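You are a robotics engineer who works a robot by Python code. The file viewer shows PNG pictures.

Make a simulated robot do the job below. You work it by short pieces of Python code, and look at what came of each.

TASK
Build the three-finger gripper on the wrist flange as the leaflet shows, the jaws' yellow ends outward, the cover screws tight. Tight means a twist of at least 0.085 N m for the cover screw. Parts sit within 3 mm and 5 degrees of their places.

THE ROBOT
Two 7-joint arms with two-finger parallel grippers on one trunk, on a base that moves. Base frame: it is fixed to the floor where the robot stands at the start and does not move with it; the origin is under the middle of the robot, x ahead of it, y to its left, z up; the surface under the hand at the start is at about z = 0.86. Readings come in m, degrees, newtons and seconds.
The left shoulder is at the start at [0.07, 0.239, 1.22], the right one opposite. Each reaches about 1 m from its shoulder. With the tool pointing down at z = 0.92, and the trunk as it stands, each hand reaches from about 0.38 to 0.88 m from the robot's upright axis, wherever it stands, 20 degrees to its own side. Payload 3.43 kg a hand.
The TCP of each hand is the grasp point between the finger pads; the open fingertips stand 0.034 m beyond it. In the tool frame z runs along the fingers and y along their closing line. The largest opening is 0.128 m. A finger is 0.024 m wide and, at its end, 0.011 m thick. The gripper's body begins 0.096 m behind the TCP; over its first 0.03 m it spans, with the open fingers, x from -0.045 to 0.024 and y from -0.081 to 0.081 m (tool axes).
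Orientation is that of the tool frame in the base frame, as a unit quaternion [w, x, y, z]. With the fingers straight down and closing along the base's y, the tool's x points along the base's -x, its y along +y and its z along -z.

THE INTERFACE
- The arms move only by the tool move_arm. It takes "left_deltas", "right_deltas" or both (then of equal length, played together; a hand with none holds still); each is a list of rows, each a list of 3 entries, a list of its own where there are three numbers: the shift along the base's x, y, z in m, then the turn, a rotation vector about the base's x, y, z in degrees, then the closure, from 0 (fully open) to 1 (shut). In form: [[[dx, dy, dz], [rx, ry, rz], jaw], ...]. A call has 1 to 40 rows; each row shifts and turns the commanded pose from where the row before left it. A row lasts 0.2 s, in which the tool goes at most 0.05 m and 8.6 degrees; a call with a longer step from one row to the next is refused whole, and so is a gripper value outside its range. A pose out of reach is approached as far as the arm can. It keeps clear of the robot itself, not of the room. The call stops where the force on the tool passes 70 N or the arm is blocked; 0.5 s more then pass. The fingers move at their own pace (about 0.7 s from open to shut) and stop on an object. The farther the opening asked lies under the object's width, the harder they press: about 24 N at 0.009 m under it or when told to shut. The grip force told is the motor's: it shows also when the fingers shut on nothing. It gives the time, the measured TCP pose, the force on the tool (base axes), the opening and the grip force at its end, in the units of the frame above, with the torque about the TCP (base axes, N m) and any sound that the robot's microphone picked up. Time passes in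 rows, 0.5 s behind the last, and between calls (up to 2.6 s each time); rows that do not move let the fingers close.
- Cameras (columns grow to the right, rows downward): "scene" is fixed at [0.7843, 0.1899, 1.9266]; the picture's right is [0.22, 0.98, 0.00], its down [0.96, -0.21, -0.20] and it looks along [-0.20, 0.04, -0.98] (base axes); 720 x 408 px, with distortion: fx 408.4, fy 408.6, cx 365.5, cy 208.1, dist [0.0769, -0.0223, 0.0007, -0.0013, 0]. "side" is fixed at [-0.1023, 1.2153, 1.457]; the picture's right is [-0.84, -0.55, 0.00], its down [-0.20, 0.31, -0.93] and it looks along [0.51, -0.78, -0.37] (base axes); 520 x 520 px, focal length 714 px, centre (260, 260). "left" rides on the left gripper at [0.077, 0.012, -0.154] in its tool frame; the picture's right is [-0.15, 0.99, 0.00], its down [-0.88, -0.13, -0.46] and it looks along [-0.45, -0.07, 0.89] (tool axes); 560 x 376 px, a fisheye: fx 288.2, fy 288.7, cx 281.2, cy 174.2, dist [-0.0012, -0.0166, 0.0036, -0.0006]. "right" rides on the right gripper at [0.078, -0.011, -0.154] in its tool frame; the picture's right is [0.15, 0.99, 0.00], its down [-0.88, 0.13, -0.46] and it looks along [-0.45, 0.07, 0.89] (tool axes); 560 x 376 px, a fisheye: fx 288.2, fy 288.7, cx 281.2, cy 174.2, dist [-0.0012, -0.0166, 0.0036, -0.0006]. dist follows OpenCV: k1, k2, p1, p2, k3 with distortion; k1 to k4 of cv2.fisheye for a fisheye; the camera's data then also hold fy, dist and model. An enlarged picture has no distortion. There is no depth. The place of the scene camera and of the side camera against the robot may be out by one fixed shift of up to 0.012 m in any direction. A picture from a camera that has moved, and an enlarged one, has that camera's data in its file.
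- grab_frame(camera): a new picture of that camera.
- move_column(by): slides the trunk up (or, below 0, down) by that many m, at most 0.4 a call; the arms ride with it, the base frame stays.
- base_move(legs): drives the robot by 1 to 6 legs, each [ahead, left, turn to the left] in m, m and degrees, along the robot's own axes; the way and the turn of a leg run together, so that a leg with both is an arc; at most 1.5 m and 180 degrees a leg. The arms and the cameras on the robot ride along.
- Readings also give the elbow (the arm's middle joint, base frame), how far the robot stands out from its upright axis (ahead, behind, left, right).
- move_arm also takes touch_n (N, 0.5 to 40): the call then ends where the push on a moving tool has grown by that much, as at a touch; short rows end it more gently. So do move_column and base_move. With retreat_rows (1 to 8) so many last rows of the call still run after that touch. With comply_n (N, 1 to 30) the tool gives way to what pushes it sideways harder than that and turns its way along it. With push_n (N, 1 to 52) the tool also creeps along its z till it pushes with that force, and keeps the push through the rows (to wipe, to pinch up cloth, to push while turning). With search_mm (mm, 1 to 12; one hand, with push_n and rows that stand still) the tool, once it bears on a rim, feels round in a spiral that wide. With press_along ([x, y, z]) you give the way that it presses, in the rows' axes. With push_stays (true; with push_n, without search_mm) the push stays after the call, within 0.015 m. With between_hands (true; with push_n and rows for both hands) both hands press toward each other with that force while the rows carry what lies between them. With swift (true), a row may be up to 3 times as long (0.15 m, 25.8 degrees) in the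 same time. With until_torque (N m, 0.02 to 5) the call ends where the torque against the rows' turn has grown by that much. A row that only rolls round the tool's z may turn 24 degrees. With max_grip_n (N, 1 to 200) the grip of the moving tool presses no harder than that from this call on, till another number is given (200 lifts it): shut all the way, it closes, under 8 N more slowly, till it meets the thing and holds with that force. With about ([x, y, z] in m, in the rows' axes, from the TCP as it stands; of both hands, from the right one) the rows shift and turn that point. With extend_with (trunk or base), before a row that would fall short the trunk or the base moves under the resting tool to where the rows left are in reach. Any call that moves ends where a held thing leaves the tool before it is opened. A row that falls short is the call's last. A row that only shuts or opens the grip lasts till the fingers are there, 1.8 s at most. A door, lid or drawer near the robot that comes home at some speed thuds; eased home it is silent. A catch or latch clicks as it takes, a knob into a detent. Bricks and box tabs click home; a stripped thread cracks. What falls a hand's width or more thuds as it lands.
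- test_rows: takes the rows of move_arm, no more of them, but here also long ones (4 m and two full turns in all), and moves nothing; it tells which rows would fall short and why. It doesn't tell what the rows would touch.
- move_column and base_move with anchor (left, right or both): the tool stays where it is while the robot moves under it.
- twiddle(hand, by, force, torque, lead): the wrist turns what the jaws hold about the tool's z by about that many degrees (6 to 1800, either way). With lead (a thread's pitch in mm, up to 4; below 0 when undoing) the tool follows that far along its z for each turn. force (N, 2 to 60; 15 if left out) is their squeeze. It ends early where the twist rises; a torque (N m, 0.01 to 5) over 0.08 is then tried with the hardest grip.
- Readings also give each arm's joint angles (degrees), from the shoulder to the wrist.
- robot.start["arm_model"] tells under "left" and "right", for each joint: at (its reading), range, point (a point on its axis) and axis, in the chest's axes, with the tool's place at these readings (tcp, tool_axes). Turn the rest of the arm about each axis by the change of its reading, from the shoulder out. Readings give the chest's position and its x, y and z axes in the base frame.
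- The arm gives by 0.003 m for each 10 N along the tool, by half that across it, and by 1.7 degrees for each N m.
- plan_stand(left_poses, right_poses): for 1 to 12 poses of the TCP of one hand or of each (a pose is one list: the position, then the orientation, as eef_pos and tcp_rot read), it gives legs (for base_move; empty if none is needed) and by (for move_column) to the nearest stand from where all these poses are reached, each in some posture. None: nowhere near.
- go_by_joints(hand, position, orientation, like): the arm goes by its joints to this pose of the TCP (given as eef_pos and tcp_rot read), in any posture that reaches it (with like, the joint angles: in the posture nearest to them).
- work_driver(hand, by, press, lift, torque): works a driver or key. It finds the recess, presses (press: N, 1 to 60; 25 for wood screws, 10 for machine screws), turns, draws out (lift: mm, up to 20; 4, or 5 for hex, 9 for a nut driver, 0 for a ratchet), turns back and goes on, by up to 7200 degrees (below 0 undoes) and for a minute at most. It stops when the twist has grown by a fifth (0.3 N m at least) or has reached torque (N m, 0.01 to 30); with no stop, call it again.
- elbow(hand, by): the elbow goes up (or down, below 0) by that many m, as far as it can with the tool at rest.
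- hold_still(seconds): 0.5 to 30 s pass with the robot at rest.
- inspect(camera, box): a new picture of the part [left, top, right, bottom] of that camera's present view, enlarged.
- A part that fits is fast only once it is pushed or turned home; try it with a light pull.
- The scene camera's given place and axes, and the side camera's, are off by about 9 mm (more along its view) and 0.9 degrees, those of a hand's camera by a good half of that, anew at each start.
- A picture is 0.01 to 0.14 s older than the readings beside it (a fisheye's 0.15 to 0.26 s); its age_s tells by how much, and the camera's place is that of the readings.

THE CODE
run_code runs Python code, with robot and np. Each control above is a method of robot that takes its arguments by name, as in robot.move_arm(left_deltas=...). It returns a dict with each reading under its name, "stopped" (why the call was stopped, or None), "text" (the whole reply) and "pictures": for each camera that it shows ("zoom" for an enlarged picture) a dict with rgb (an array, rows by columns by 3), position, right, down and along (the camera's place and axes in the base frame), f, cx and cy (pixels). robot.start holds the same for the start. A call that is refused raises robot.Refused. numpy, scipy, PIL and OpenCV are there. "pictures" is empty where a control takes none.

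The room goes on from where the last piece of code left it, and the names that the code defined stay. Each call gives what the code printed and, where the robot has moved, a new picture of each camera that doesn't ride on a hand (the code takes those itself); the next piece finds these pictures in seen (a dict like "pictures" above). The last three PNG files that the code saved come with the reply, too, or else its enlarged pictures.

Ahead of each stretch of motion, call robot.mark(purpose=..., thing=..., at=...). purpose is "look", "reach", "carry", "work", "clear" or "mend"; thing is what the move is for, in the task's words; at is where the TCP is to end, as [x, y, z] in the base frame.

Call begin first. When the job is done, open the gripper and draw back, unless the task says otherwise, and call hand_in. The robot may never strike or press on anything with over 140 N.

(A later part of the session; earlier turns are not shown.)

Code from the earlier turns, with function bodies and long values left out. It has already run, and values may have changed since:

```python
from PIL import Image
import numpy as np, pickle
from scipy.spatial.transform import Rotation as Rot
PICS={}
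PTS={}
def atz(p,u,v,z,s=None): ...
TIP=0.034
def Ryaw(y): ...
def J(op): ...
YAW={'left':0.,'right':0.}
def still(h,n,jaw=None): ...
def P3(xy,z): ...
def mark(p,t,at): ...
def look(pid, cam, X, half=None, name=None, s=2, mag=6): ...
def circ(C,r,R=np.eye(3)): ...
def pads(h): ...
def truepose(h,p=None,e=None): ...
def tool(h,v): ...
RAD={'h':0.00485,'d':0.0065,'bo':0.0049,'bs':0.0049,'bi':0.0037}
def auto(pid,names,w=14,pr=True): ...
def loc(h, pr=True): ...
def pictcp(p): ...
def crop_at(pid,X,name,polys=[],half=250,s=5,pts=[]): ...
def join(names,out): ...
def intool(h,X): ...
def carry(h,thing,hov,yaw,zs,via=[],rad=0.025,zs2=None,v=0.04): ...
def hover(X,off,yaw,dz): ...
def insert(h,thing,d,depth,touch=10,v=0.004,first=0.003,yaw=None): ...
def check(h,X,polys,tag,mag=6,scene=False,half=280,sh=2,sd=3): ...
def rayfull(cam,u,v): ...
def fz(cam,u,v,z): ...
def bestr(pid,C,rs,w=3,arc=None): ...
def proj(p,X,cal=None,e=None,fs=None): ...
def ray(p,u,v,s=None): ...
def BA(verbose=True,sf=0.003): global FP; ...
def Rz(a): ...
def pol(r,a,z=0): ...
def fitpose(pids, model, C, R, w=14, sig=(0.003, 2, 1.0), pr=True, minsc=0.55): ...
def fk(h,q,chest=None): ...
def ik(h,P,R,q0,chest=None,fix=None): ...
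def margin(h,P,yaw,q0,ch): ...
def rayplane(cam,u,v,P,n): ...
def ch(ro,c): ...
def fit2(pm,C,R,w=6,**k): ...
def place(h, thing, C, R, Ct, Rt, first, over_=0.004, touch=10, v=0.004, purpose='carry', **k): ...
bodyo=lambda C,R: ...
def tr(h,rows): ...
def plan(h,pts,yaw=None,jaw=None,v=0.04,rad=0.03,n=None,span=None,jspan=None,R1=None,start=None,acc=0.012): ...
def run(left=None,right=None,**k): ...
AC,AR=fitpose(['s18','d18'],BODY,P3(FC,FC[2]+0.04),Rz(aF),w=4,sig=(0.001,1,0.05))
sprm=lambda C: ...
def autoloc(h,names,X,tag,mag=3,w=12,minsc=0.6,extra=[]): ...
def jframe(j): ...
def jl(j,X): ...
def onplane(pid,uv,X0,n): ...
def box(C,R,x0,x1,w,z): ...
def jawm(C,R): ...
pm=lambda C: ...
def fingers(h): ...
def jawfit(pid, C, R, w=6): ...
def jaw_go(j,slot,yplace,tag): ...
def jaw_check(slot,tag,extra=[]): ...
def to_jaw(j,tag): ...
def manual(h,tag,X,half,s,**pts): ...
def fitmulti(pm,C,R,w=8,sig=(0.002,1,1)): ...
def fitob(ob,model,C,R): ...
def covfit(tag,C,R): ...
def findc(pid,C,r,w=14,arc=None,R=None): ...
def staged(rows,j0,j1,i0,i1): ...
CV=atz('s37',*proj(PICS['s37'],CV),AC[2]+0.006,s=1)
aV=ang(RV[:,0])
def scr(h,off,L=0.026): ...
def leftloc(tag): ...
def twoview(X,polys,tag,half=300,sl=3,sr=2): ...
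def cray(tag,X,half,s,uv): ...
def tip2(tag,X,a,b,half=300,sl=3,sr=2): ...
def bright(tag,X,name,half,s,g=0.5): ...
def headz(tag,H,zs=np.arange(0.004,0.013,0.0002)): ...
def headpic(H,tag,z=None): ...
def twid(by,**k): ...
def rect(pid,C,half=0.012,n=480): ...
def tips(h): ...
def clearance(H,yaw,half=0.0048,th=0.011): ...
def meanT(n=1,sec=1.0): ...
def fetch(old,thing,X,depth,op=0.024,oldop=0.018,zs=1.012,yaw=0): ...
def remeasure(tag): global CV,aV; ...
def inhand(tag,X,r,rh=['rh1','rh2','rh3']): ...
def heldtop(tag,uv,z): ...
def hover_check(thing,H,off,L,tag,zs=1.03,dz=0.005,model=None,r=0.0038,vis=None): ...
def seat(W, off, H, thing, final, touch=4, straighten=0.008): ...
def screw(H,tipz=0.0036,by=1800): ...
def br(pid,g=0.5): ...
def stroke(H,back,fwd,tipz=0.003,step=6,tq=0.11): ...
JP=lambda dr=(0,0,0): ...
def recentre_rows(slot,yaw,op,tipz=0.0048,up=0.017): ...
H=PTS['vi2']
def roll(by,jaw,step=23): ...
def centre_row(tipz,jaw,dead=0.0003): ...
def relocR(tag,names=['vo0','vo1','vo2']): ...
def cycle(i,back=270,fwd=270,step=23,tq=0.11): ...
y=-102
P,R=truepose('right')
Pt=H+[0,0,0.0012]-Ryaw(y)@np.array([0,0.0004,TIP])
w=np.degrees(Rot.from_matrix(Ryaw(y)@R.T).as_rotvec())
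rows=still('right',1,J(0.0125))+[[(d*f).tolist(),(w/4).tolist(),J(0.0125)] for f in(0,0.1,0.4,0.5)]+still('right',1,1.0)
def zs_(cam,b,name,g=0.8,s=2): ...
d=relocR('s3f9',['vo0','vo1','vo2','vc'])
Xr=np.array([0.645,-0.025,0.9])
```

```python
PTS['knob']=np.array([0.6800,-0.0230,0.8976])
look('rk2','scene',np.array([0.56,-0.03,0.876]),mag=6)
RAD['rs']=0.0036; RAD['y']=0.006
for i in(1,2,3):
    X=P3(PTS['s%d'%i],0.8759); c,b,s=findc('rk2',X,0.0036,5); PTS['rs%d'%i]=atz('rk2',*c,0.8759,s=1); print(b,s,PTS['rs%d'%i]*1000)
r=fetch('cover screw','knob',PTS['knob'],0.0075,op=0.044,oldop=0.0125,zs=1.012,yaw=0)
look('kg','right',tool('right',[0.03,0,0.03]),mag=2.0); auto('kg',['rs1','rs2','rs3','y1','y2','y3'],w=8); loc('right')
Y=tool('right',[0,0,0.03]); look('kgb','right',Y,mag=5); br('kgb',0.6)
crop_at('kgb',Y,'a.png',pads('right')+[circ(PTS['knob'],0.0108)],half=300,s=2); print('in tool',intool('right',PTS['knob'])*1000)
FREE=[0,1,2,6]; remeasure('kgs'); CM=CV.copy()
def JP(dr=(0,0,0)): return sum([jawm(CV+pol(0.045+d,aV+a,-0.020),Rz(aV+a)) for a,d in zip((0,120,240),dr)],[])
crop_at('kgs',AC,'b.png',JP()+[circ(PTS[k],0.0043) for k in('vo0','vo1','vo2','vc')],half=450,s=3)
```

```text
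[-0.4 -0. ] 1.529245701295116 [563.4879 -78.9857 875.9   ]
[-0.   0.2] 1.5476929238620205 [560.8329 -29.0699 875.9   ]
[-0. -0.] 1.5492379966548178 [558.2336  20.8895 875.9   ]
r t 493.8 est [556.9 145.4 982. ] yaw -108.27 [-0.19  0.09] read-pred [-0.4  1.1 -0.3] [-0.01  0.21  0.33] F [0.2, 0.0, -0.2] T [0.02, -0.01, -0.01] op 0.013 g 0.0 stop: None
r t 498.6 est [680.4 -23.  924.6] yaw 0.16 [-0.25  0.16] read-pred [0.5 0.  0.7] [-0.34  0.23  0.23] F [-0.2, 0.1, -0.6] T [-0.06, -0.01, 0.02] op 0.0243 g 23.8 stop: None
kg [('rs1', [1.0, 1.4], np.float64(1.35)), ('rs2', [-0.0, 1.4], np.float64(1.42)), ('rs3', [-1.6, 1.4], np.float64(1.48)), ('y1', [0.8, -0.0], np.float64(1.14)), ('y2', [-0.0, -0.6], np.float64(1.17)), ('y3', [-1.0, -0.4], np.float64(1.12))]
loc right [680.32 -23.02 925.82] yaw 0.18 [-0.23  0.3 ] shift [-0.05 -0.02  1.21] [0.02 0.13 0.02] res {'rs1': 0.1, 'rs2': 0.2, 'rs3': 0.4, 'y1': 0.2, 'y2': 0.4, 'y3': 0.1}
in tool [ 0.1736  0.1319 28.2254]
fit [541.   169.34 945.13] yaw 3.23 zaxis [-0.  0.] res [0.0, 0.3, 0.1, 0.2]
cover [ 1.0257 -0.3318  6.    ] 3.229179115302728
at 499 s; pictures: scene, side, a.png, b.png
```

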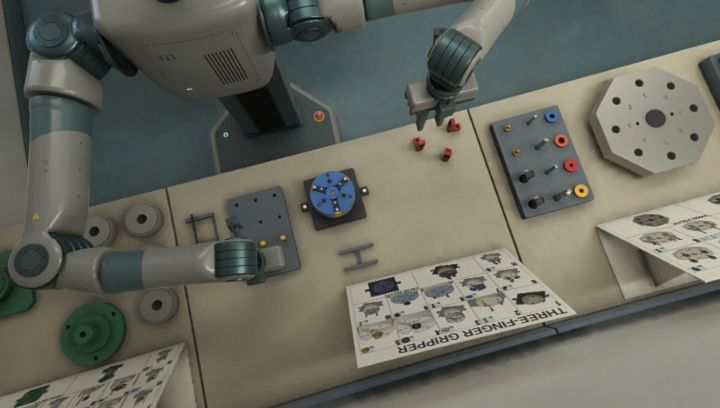

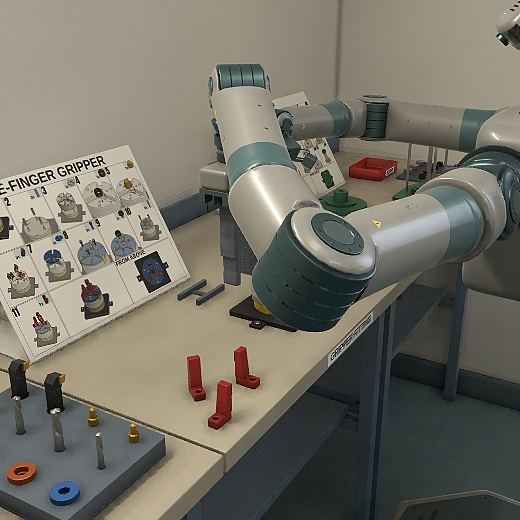

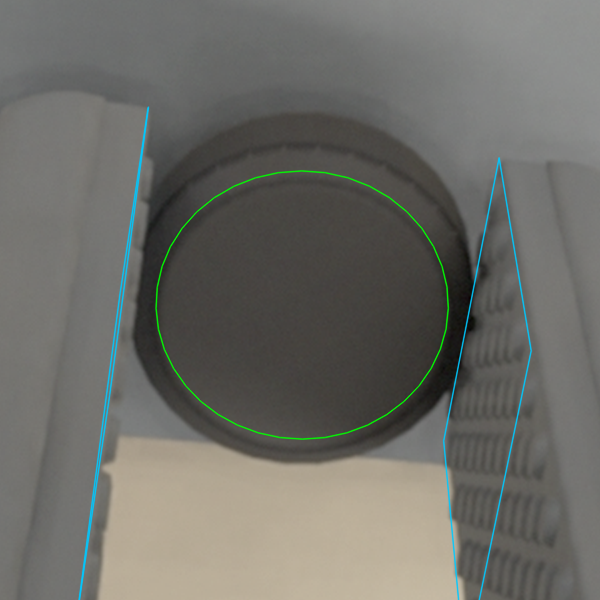

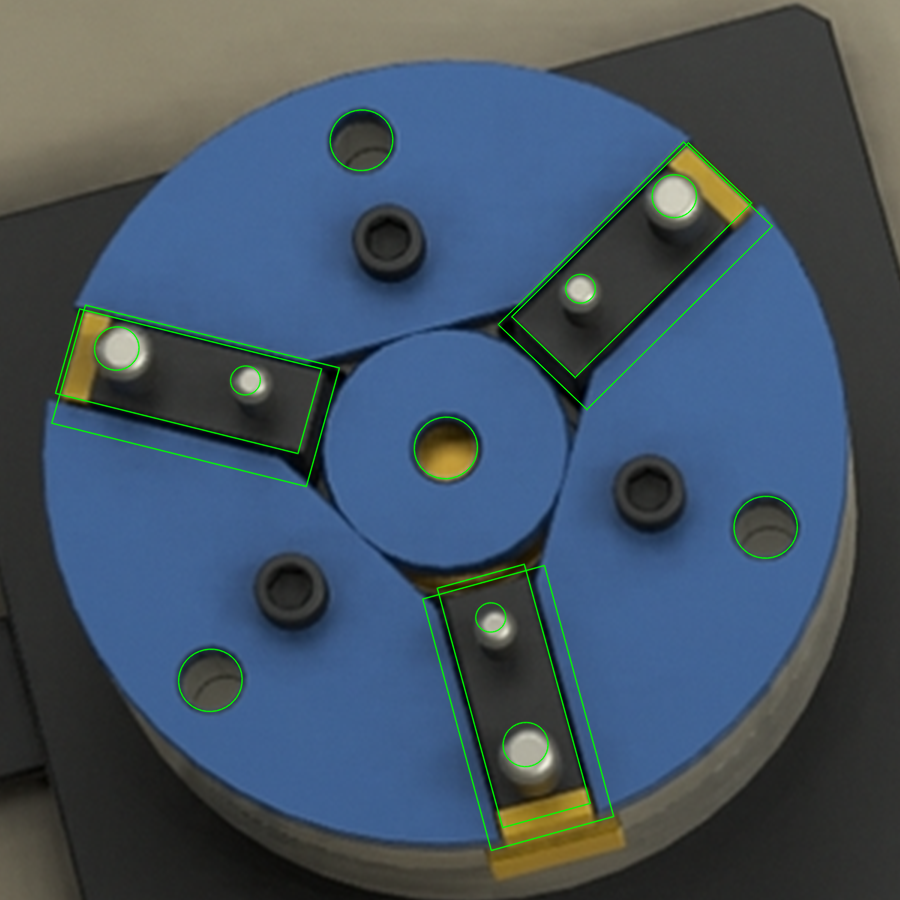

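```python
off=heldtop('kg',(303,313),0.8976); H=PTS['vc']
VISR=['vo0','vo1','vo2']; LV=['vo1','vo0','vo2']
LK=0.035
def knobm(): return [circ(tool('right',off),0.0108),circ(tool('right',off+[0,0,0.0217]),0.0065),circ(tool('right',off+[0,0,LK]),0.004)]
hover_check('knob',H,off,LK,'kn',zs=1.036,dz=0.006,model=knobm,r=0.005)
```

```text
top in tool [-0.2016  0.2539 28.223 ]
r t 501.7 est [ 542.3  168.  1013.7] yaw 0.04 [0.08 0.  ] read-pred [ 1.8 -1.2 -1.5] [0.23 0.   0.11] F [0.3, 0.1, 0.3] T [0.0, 0.0, 0.02] op 0.0243 g 24.0 stop: None
rkn [('vo0', [-0.4, -0.4], 0.79), ('vo1', [-0.2, 0.6], 0.97), ('vo2', [-0.0, 0.4], 0.72)]
loc right [ 542.12  168.05 1014.06] yaw 0.01 [ 0.1 -0. ] shift [-0.21  0.01  0.33] [ 0.02 -0.   -0.03] res {'vo0': 0.5, 'vo1': 0.2, 'vo2': 0.2}
lkn [('vo1', [-1.0, -0.8], 1.03), ('vo0', [-1.8, -0.6], 1.05)]
loc left [ 452.8   420.01 1067.78] yaw 1.88 [ 0.01 -0.14] shift [ 0.32  0.05 -0.21] [-0.    0.01  0.02] res {'f1': 0.3, 'f3': 0.3, 'vo1': 0.3, 'vo0': 0.8}
tip-hole [ 1.1769 -0.7935  5.1164]
at 502 s; pictures: scene, side, a.png
```

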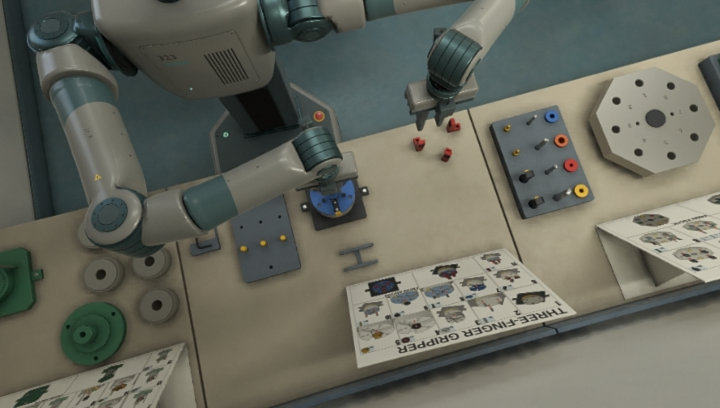

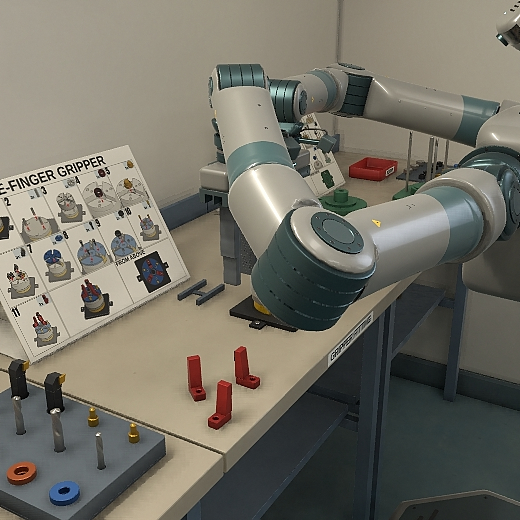

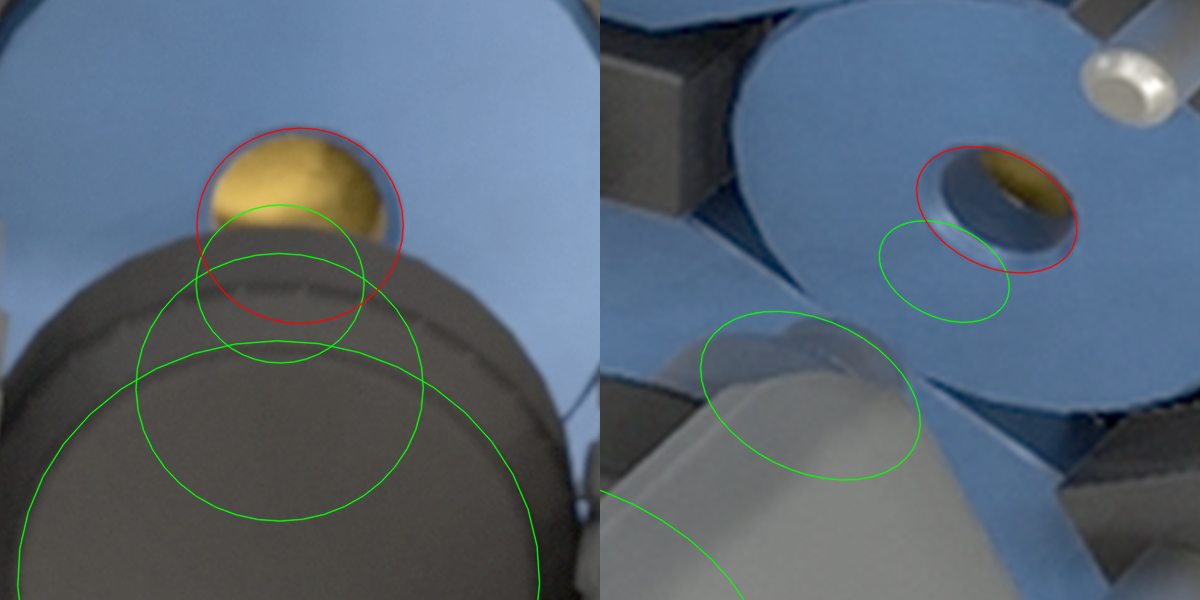

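```python
X=tool('right',off+[0,0,0.022])
pl=[circ(tool('right',off+[0,0,0.021]),0.0065),(circ(tool('right',off+[0,0,0.026]),0.0035),(255,0,0)),(circ(tool('right',off+[0,0,0.012]),0.0125),(0,255,255))]
crop_at('cknl',X,'t1.png',[],half=300,s=7); crop_at('cknl',X,'t2.png',pl,half=300,s=7); join(['t1.png','t2.png'],'a.png')
zs_('side',[114,208,130,224],'b.png',s=1)
zs_('side',[108,224,132,248],'c.png',s=1.5)
```

```text
at 502 s; pictures: a.png, b.png, c.png
```

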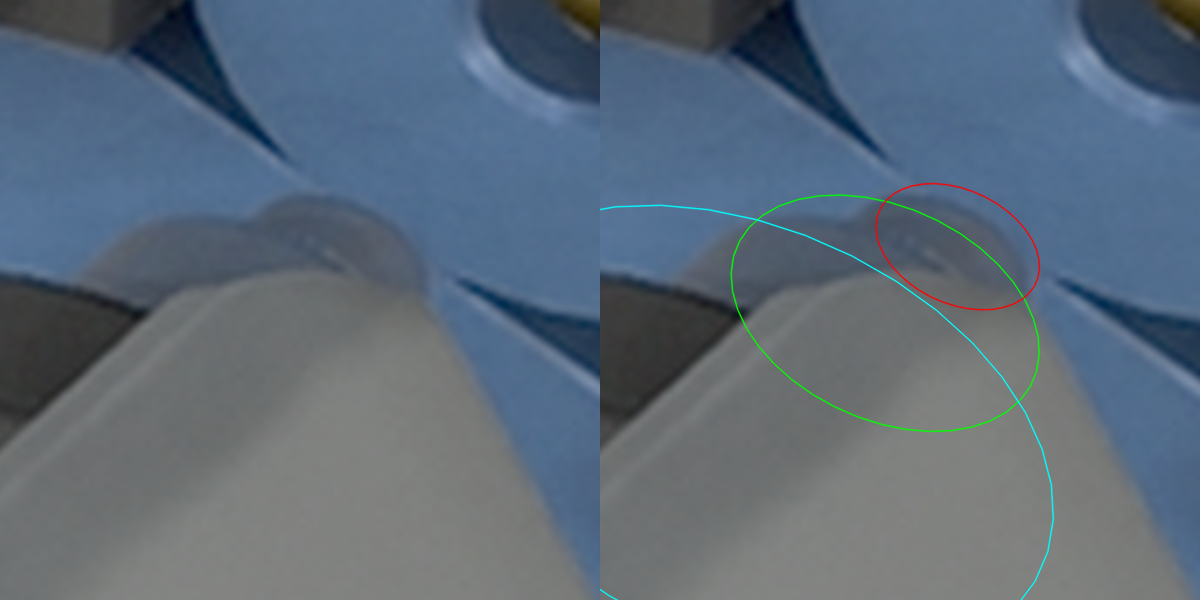

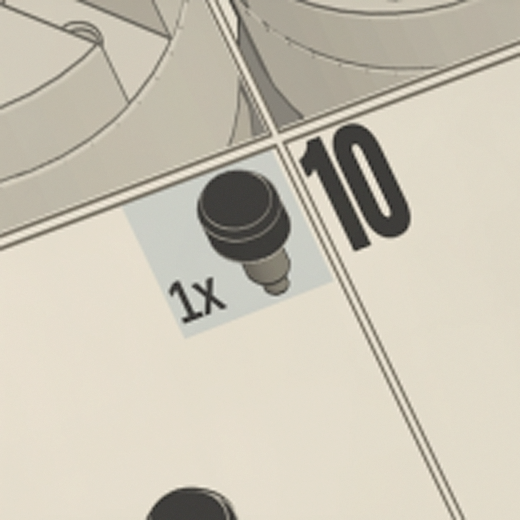

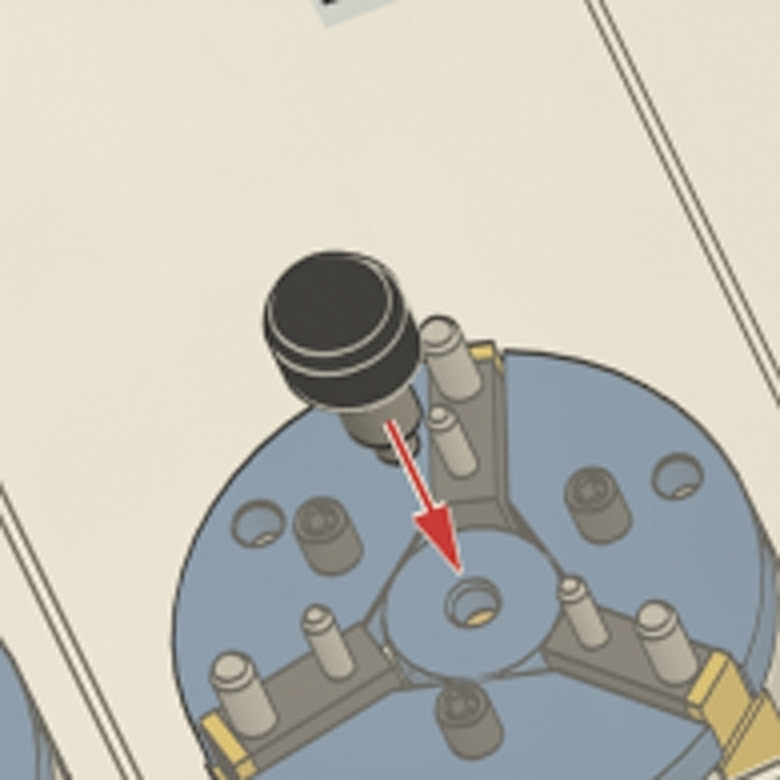

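```python
LK=0.0247; W=tool('right',off+[0,0,LK]); print((W-H)*1000)
r=seat(W,off,H,'knob',0.0165,touch=8)
autoloc('right',VISR,AC,'knd',mag=2.6,minsc=0.6); print('top over cover',(tool('right',off)-H)*1000)
look('kndl','left',AC,mag=6); br('kndl',0.7); crop_at('kndl',H+[0,0,0.01],'a.png',[circ(H,0.0065)],half=400,s=3)
crop_at('knd',H,'b.png',[circ(tool('right',off),0.0105)],half=400,s=2)
```

```text
[ 1.1768 -0.8122 15.4163]
r t 503.9 est [ 540.4  168.6 1000. ] yaw 0.08 [ 0.19 -0.08] read-pred [0. 0. 0.] [ 0.13 -0.11  0.1 ] F [1.0, -0.4, 1.4] T [-0.03, -0.06, 0.0] op 0.0243 g 24.1 stop: stopped in row 9 (right hand): the force on the tool changed by as much as was asked; the commanded pose now lies on the row's line, as far along as the tool got
   >> stopped in row 9 (right hand): the force on the tool changed by as much as was asked; the commanded pose now lies on the row's line, as far along as the tool got
sank 14.1 of 23.6
knd [('vo1', [-1.8, 1.0], 0.88)]
loc right [540.04 169.07 999.96] yaw 0.07 [ 0.2  -0.07] shift [-0.36  0.47 -0.04] [ 0.02  0.01 -0.01] res {'vo1': 0.1}
top over cover [-0.8668  0.2071 26.0182]
at 504 s; pictures: scene, side, a.png, b.png
```

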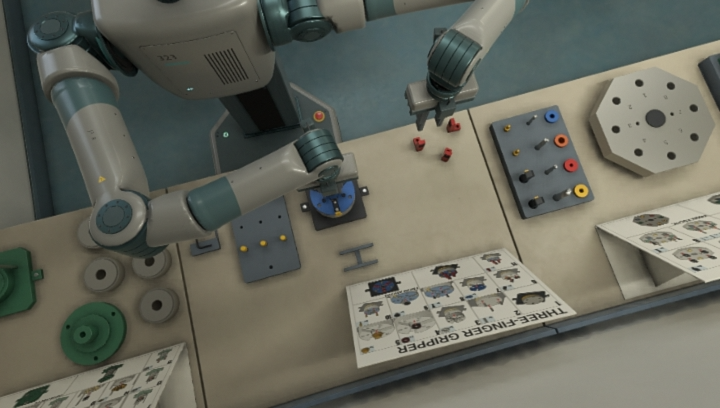

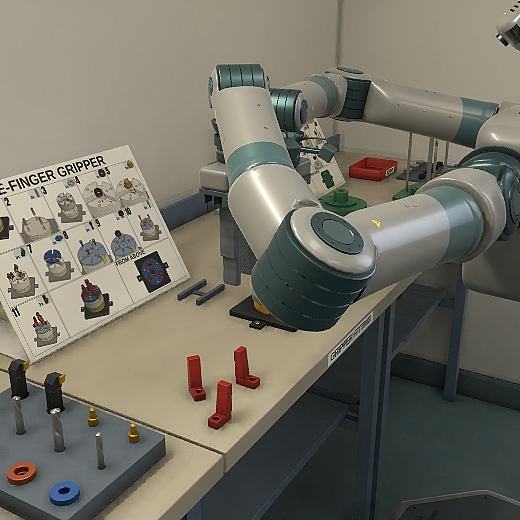

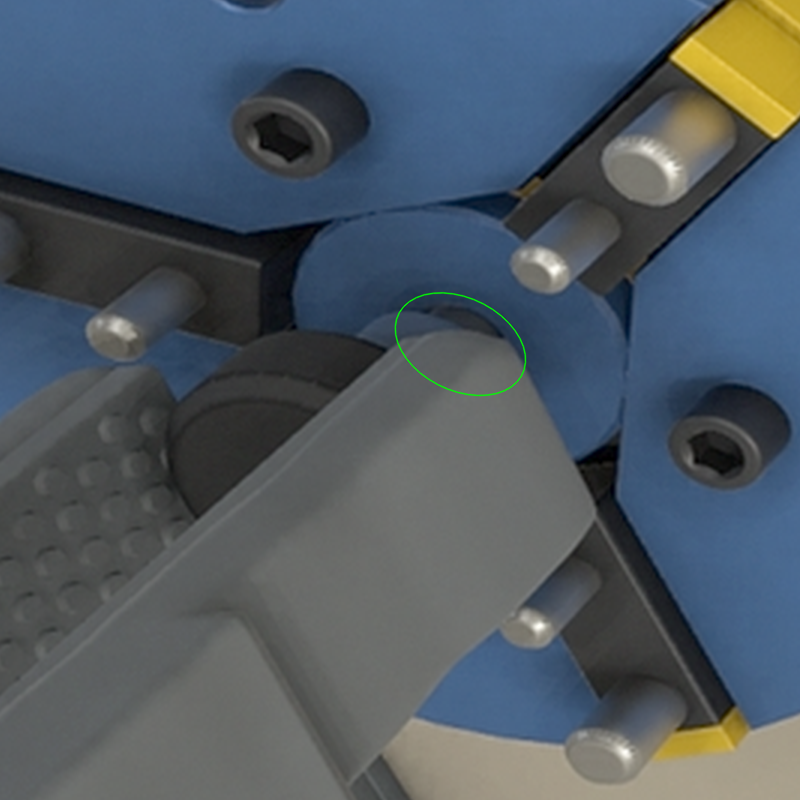

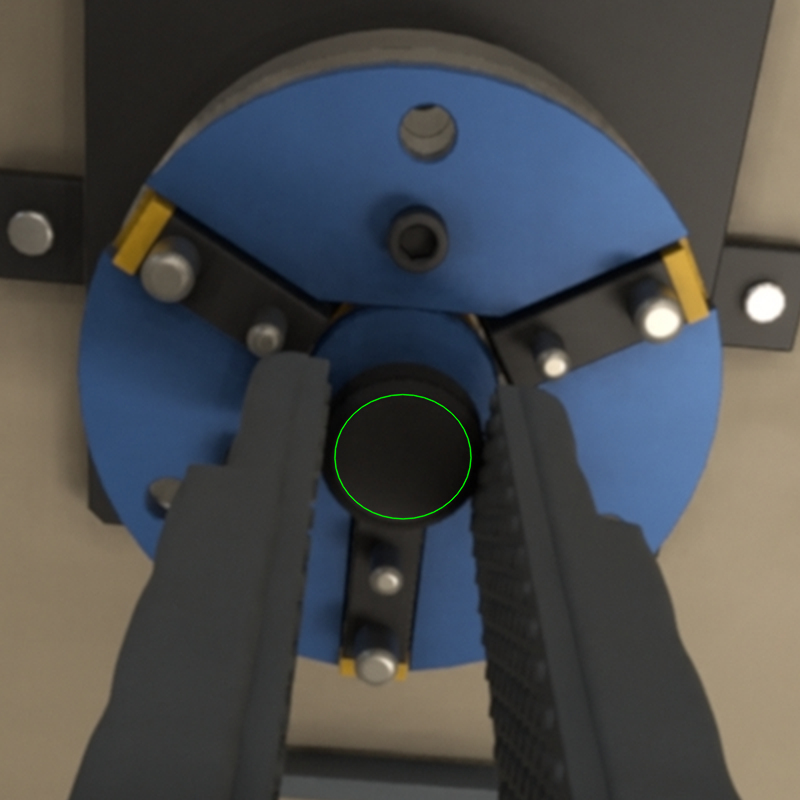

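```python
X=H+[0,0,0.004]; br('knd',0.6)
pl=[(circ(H,0.005),(255,0,0)),(circ(H+[0,0,0.0],0.004),(255,0,255)),circ(tool('right',off+[0,0,0.0188]),0.0065),(circ(tool('right',off+[0,0,0.008]),0.0125),(0,255,255)),(circ(tool('right',off),0.0105),(0,255,255))]
crop_at('kndl',X,'t1.png',[],half=400,s=7); crop_at('kndl',X,'t2.png',pl+tips('right'),half=400,s=7); join(['t1.png','t2.png'],'a.png')
look('knd2','right',tool('right',[0,0,0.03]),mag=5); br('knd2',0.6); Y=tool('right',[0,0,0.03])
crop_at('kgb',PICS['kgb']['tcp']['right'][0]*0+PTS['knob'],'t1.png',[],half=300,s=2); crop_at('knd2',tool('right',off),'t2.png',[circ(tool('right',off),0.0105)],half=300,s=2); join(['t1.png','t2.png'],'b.png')
```

```text
at 504 s; pictures: a.png, b.png
```

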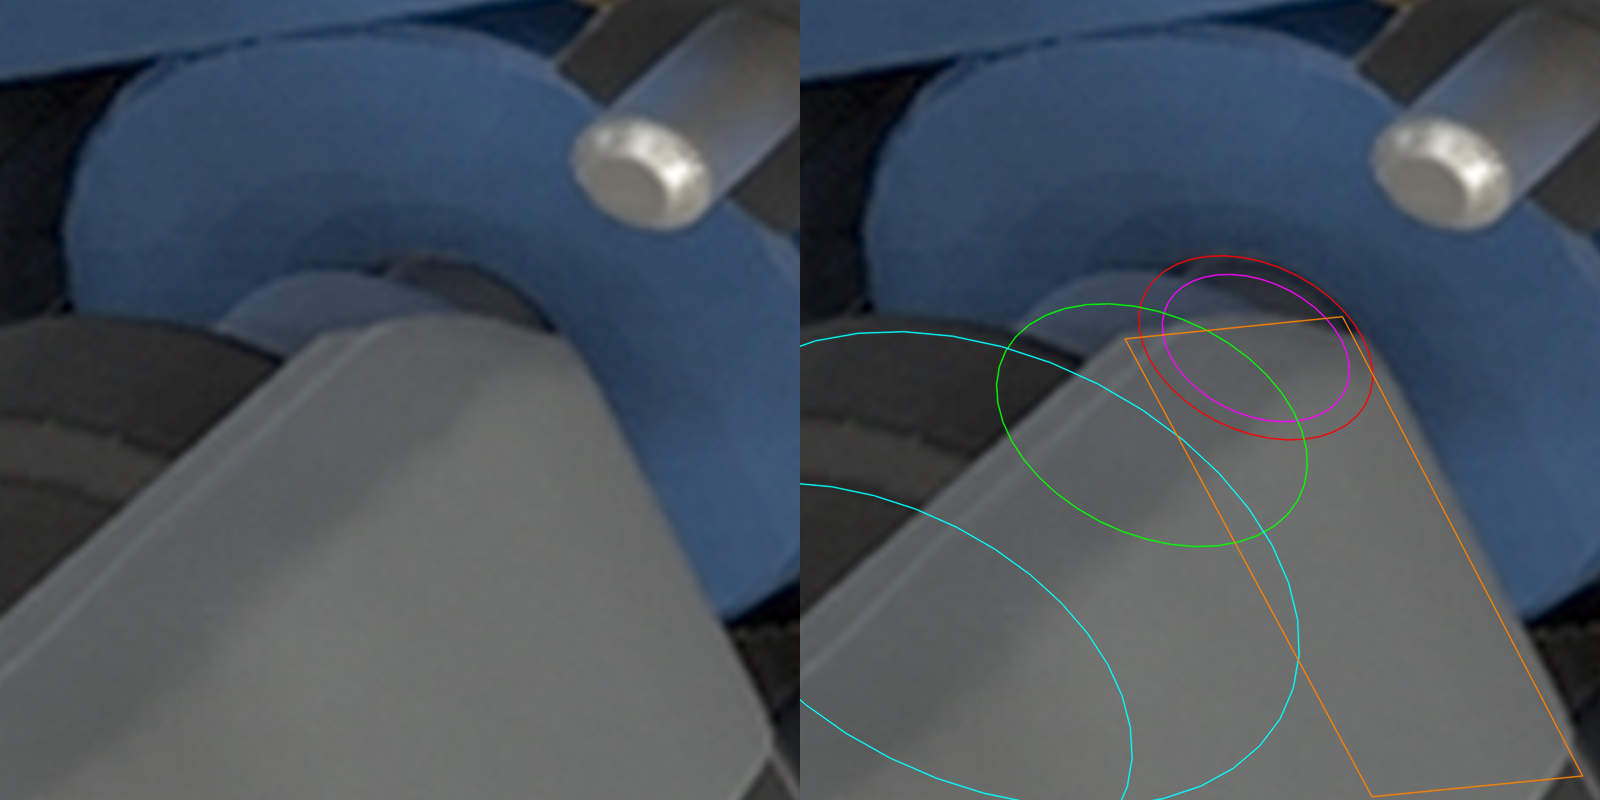

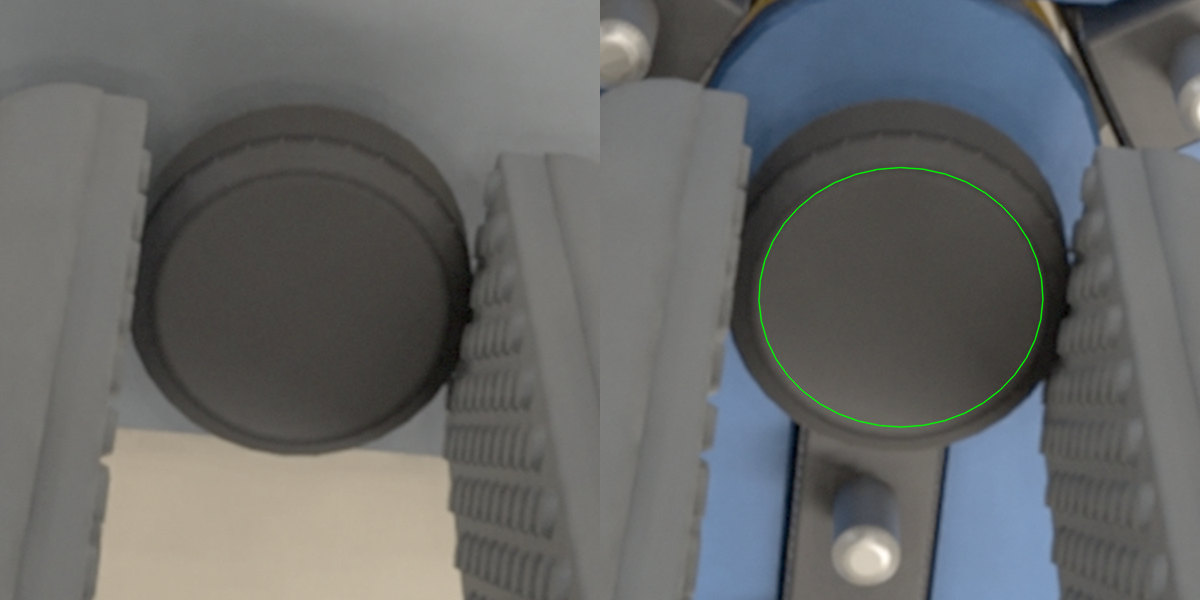

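```python
P=truepose('right')[0]; d=np.array([0.0009,-0.0004,0]); e=P+d-[0,0,0.0085]; mark('carry','knob',e)
rows=[[d.tolist(),[0,0,0],1.0]]+[[[0,0,-0.0017],[0,0,0],1.0]]*5
r=run(right=rows,touch_n=9); print('sank',(P-truepose('right')[0])*1000)
look('kne','right',AC,mag=2.4); auto('kne',['vo1'],w=8); loc('right'); print('top over cover',(tool('right',off)-H)*1000)
look('knel','left',AC,mag=6); br('knel',0.7); X=H+[0,0,0.004]
pl=[(circ(H,0.0065),(255,0,0)),(circ(tool('right',off),0.0105),(0,255,255))]
crop_at('knel',X,'t1.png',[],half=400,s=5); crop_at('knel',X,'t2.png',pl+tips('right'),half=400,s=5); join(['t1.png','t2.png'],'a.png')
```

```text
r t 505.3 est [541.  168.7 991.8] yaw 0.07 [ 0.21 -0.07] read-pred [0.2 0.  3.2] [ 0.03 -0.05  0.05] F [-0.1, -0.3, 6.5] T [-0.12, 0.0, -0.01] op 0.0241 g 23.9 stop: None
   >> heard: snap
sank [-0.9165  0.3966  8.1586]
kne [('vo1', [-1.4, -1.6], np.float64(0.86))]
loc right [541.33 169.13 991.88] yaw 0.06 [ 0.22 -0.08] shift [0.37 0.46 0.08] [ 0.01 -0.01 -0.01] res {'vo1': 0.3}
top over cover [ 0.4274  0.2779 17.9361]
at 505 s; pictures: scene, side, a.png
```

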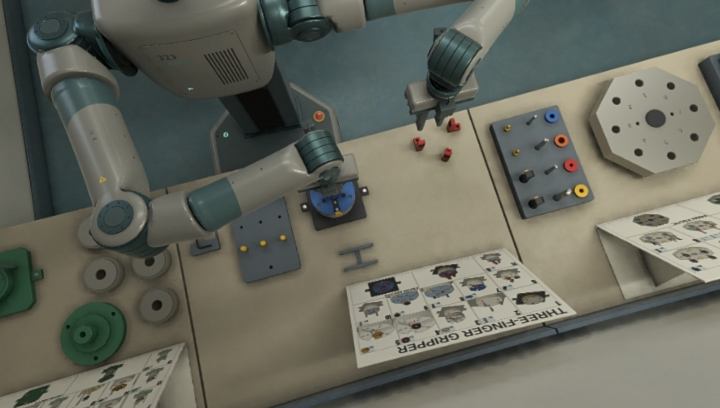

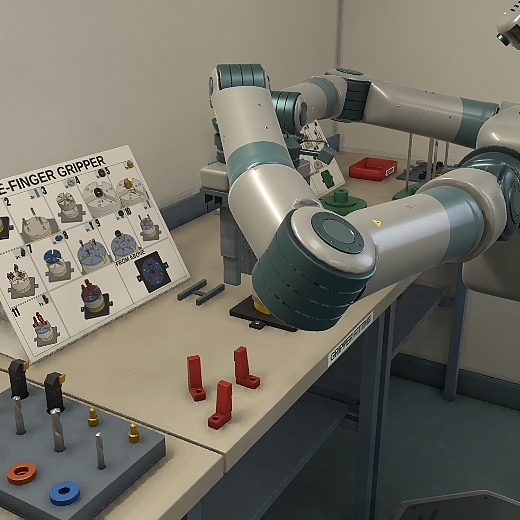

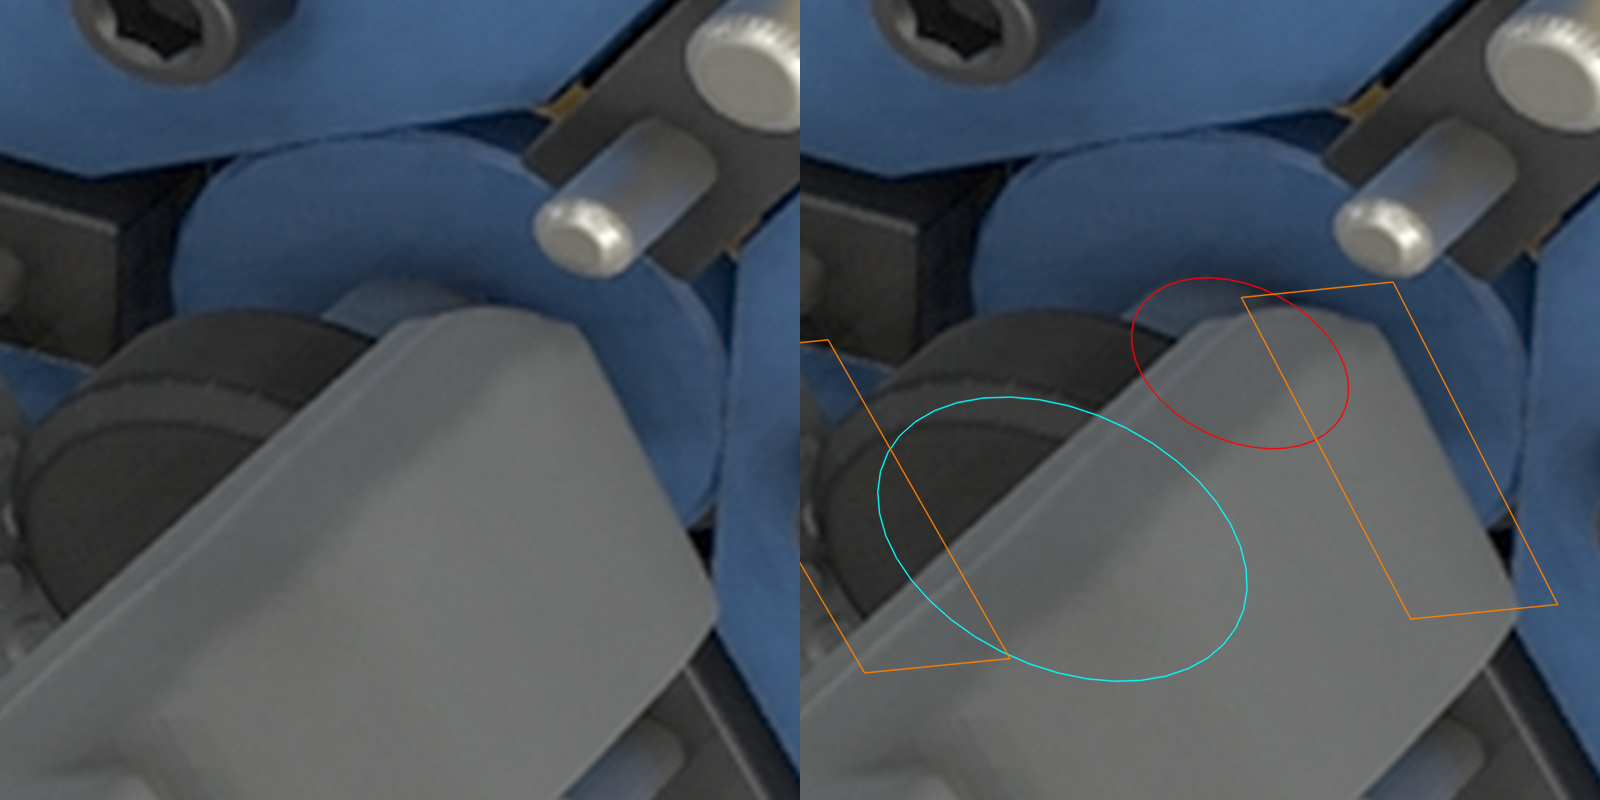

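```python
P=truepose('right')[0]; mark('work','knob',P+[0,0,0.0045])
r=run(right=[[[0,0,0.0015],[0,0,0],1.0]]*3+still('right',2,1.0)); print(r['right_mean force'],r['right_eef_pos'])
look('knfl','left',AC,mag=6); br('knfl',0.7)
crop_at('knel',X,'t1.png',[],half=400,s=5); crop_at('knfl',X,'t2.png',[(circ(H,0.0065),(255,0,0))],half=400,s=5); join(['t1.png','t2.png'],'a.png')
```

```text
r t 506.4 est [541.3 169.1 996.2] yaw 0.07 [ 0.22 -0.08] read-pred [-0.2 -0.3 -1.7] [ 0.01 -0.04  0.05] F [0.1, -1.3, 0.7] T [-0.05, -0.06, -0.02] op 0.0241 g 23.7 stop: None
[0.29, -0.52, 0.62] [0.5411, 0.1688, 0.9947]
at 506 s; pictures: scene, side, a.png
```

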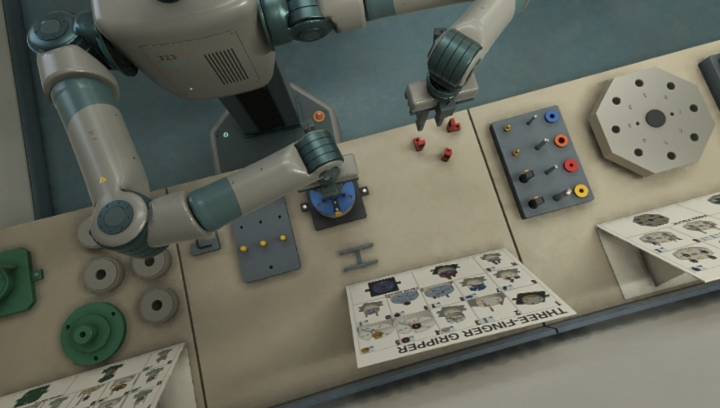

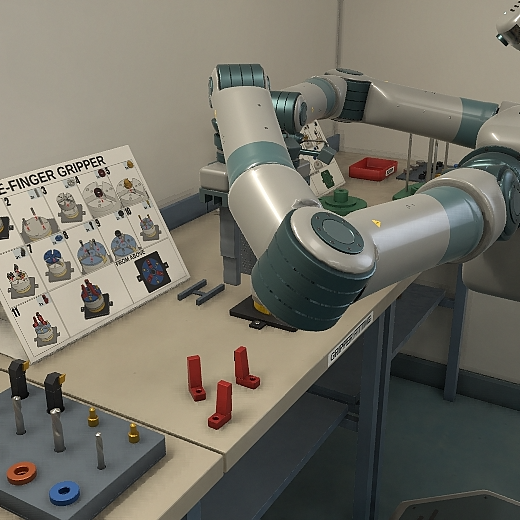

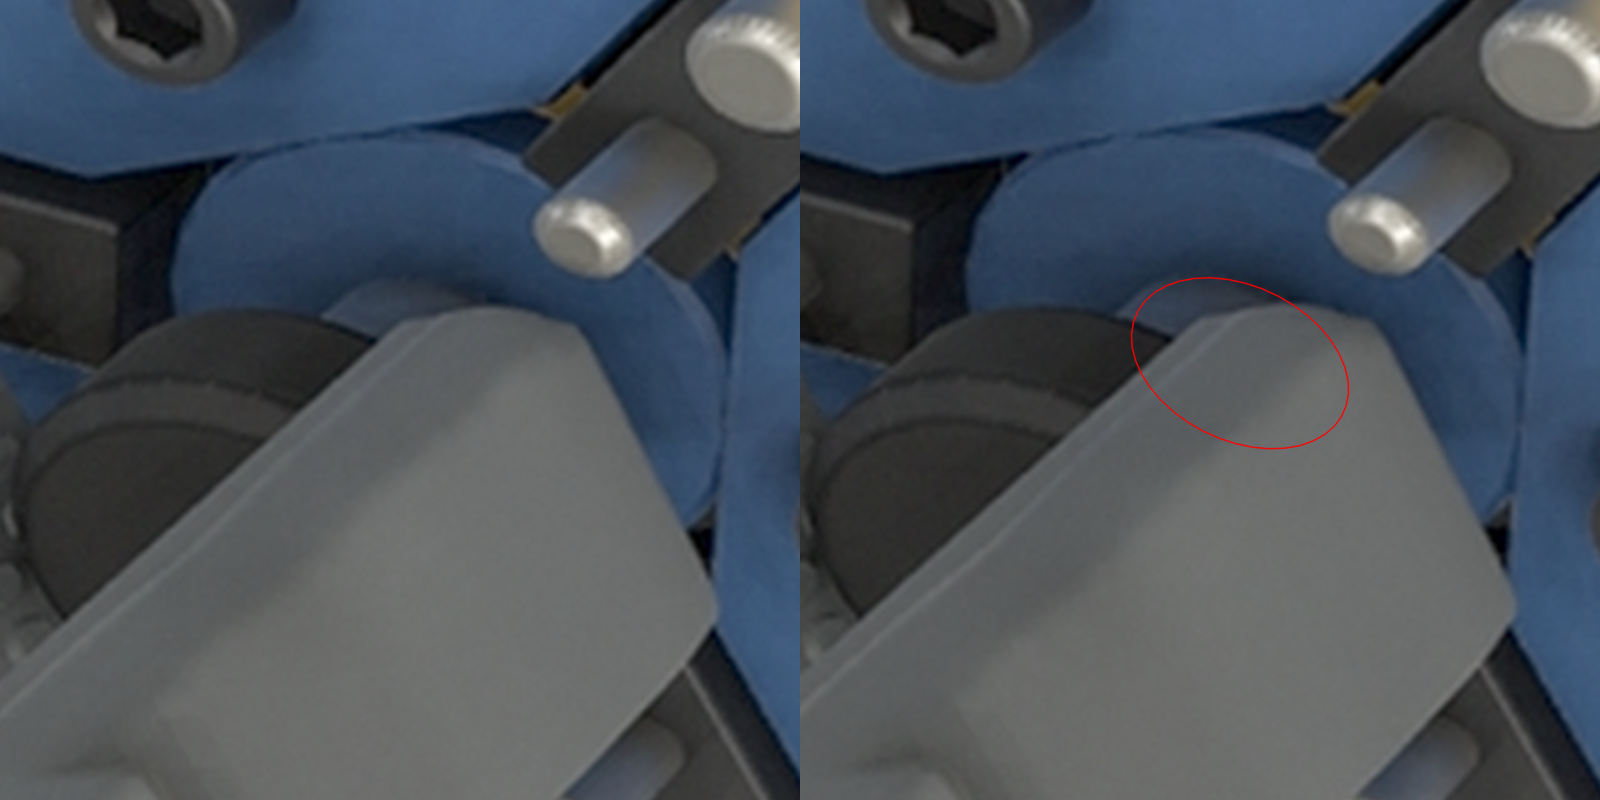

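```python
r=run(right=[[[0,0,0.0015],[0,0,0],1.0]]*2+still('right',2,1.0)); print(r['right_mean force'],r['right_eef_pos'])
look('knfl','left',AC,mag=6); br('knfl',0.7)
crop_at('knel',X,'t1.png',[],half=400,s=5); crop_at('knfl',X,'t2.png',[(circ(H,0.0065),(255,0,0))],half=400,s=5); join(['t1.png','t2.png'],'a.png')
```

```text
r t 507.3 est [541.2 169.1 999.2] yaw 0.08 [ 0.23 -0.09] read-pred [-0.5  0.   0.1] [ 0.13 -0.03  0.04] F [-0.6, -1.0, 0.0] T [0.04, 0.01, 0.03] op 0.0241 g 23.7 stop: None
   >> heard: pop
[-0.23, -0.9, -1.41] [0.5408, 0.1691, 0.9993]
at 507 s; pictures: scene, side, a.png
```

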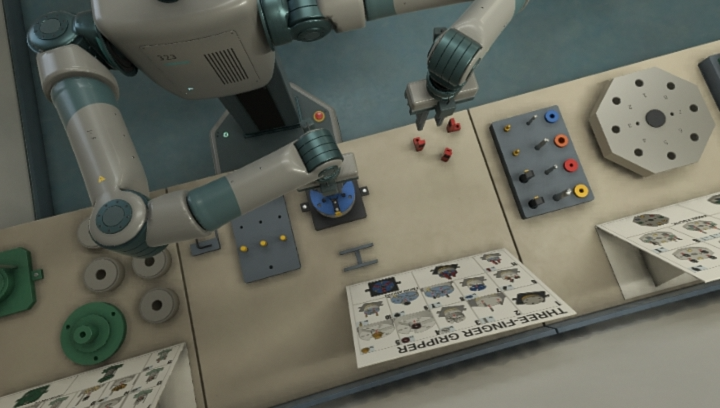

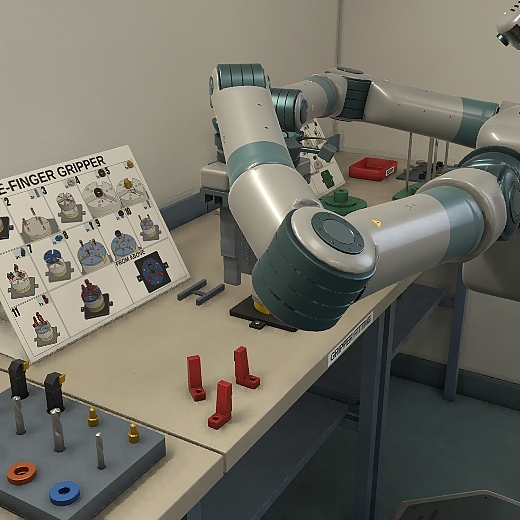

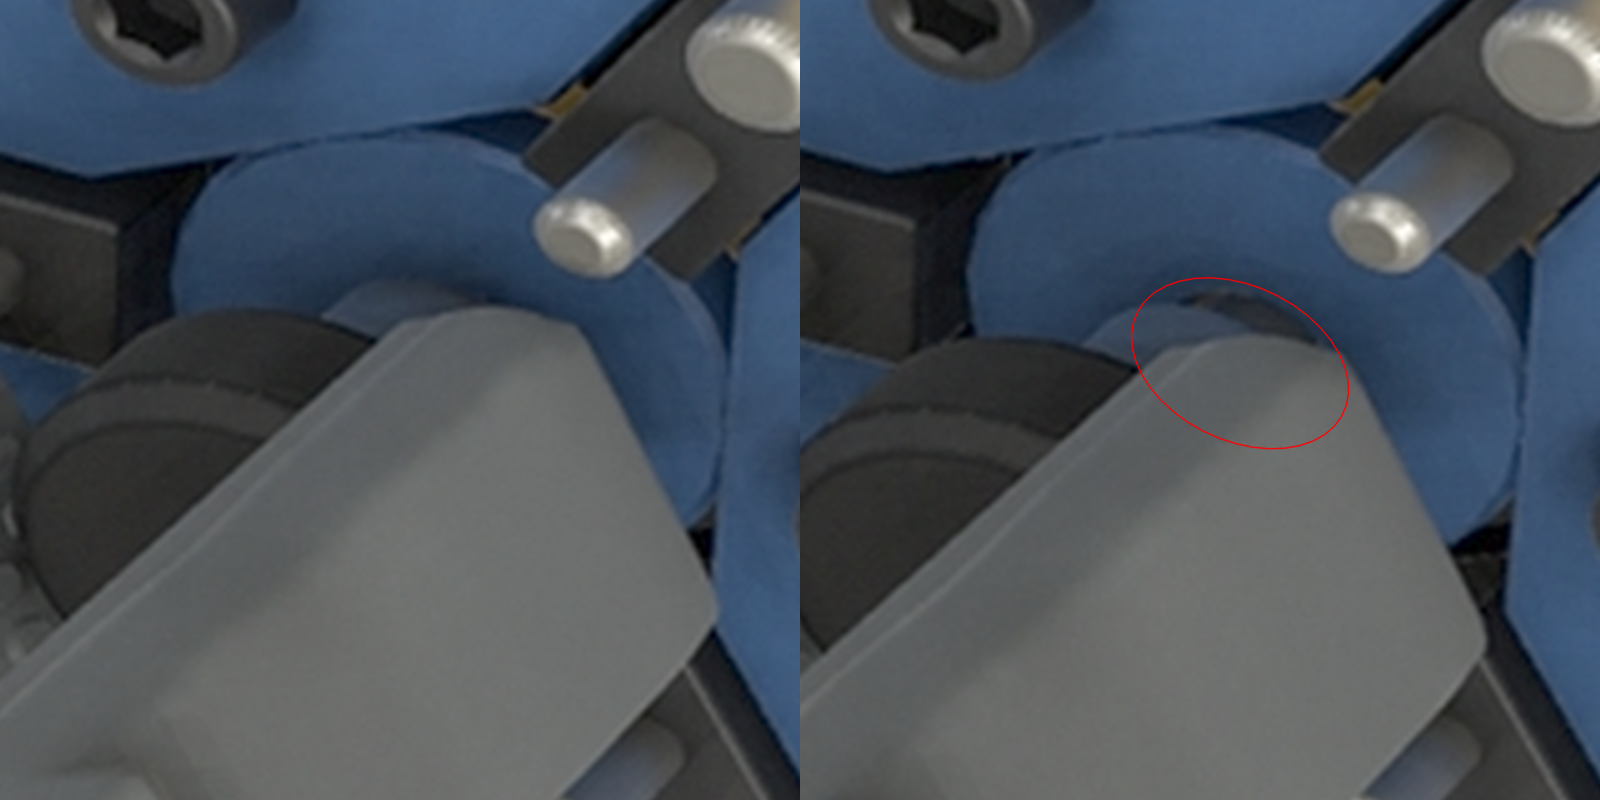

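```python
P=truepose('right')[0]; mark('work','knob',P3(P,0.9948))
rows=[[[0,0,0.002],[0,0,0],1.0],[[0,-0.0002,0.002],[0,0,0],1.0]]+still('right',1,1.0)+[[[0,0,-0.002],[0,0,0],1.0]]*8+still('right',2,1.0)
r=run(right=rows,touch_n=12); print(r.get('right_mean force'),r['right_eef_pos'])
look('knfl','left',AC,mag=6); br('knfl',0.7)
crop_at('knel',X,'t1.png',[],half=400,s=5); crop_at('knfl',X,'t2.png',[(circ(H,0.0065),(255,0,0))],half=400,s=5); join(['t1.png','t2.png'],'a.png')
```

```text
r t 510.1 est [541.7 168.5 996. ] yaw 0.10 [ 0.31 -0.03] read-pred [0. 0. 0.] [0.11 0.09 0.04] F [-0.8, 0.6, 1.1] T [-0.02, 0.03, 0.0] op 0.0246 g 24.6 stop: stopped in row 11 (right hand): the force on the tool changed by as much as was asked; the commanded pose now lies on the row's line, as far along as the tool got
   >> heard: snap | stopped in row 11 (right hand): the force on the tool changed by as much as was asked; the commanded pose now lies on the row's line, as far along as the tool got
None [0.5417, 0.1685, 0.996]
at 510 s; pictures: scene, side, a.png
```

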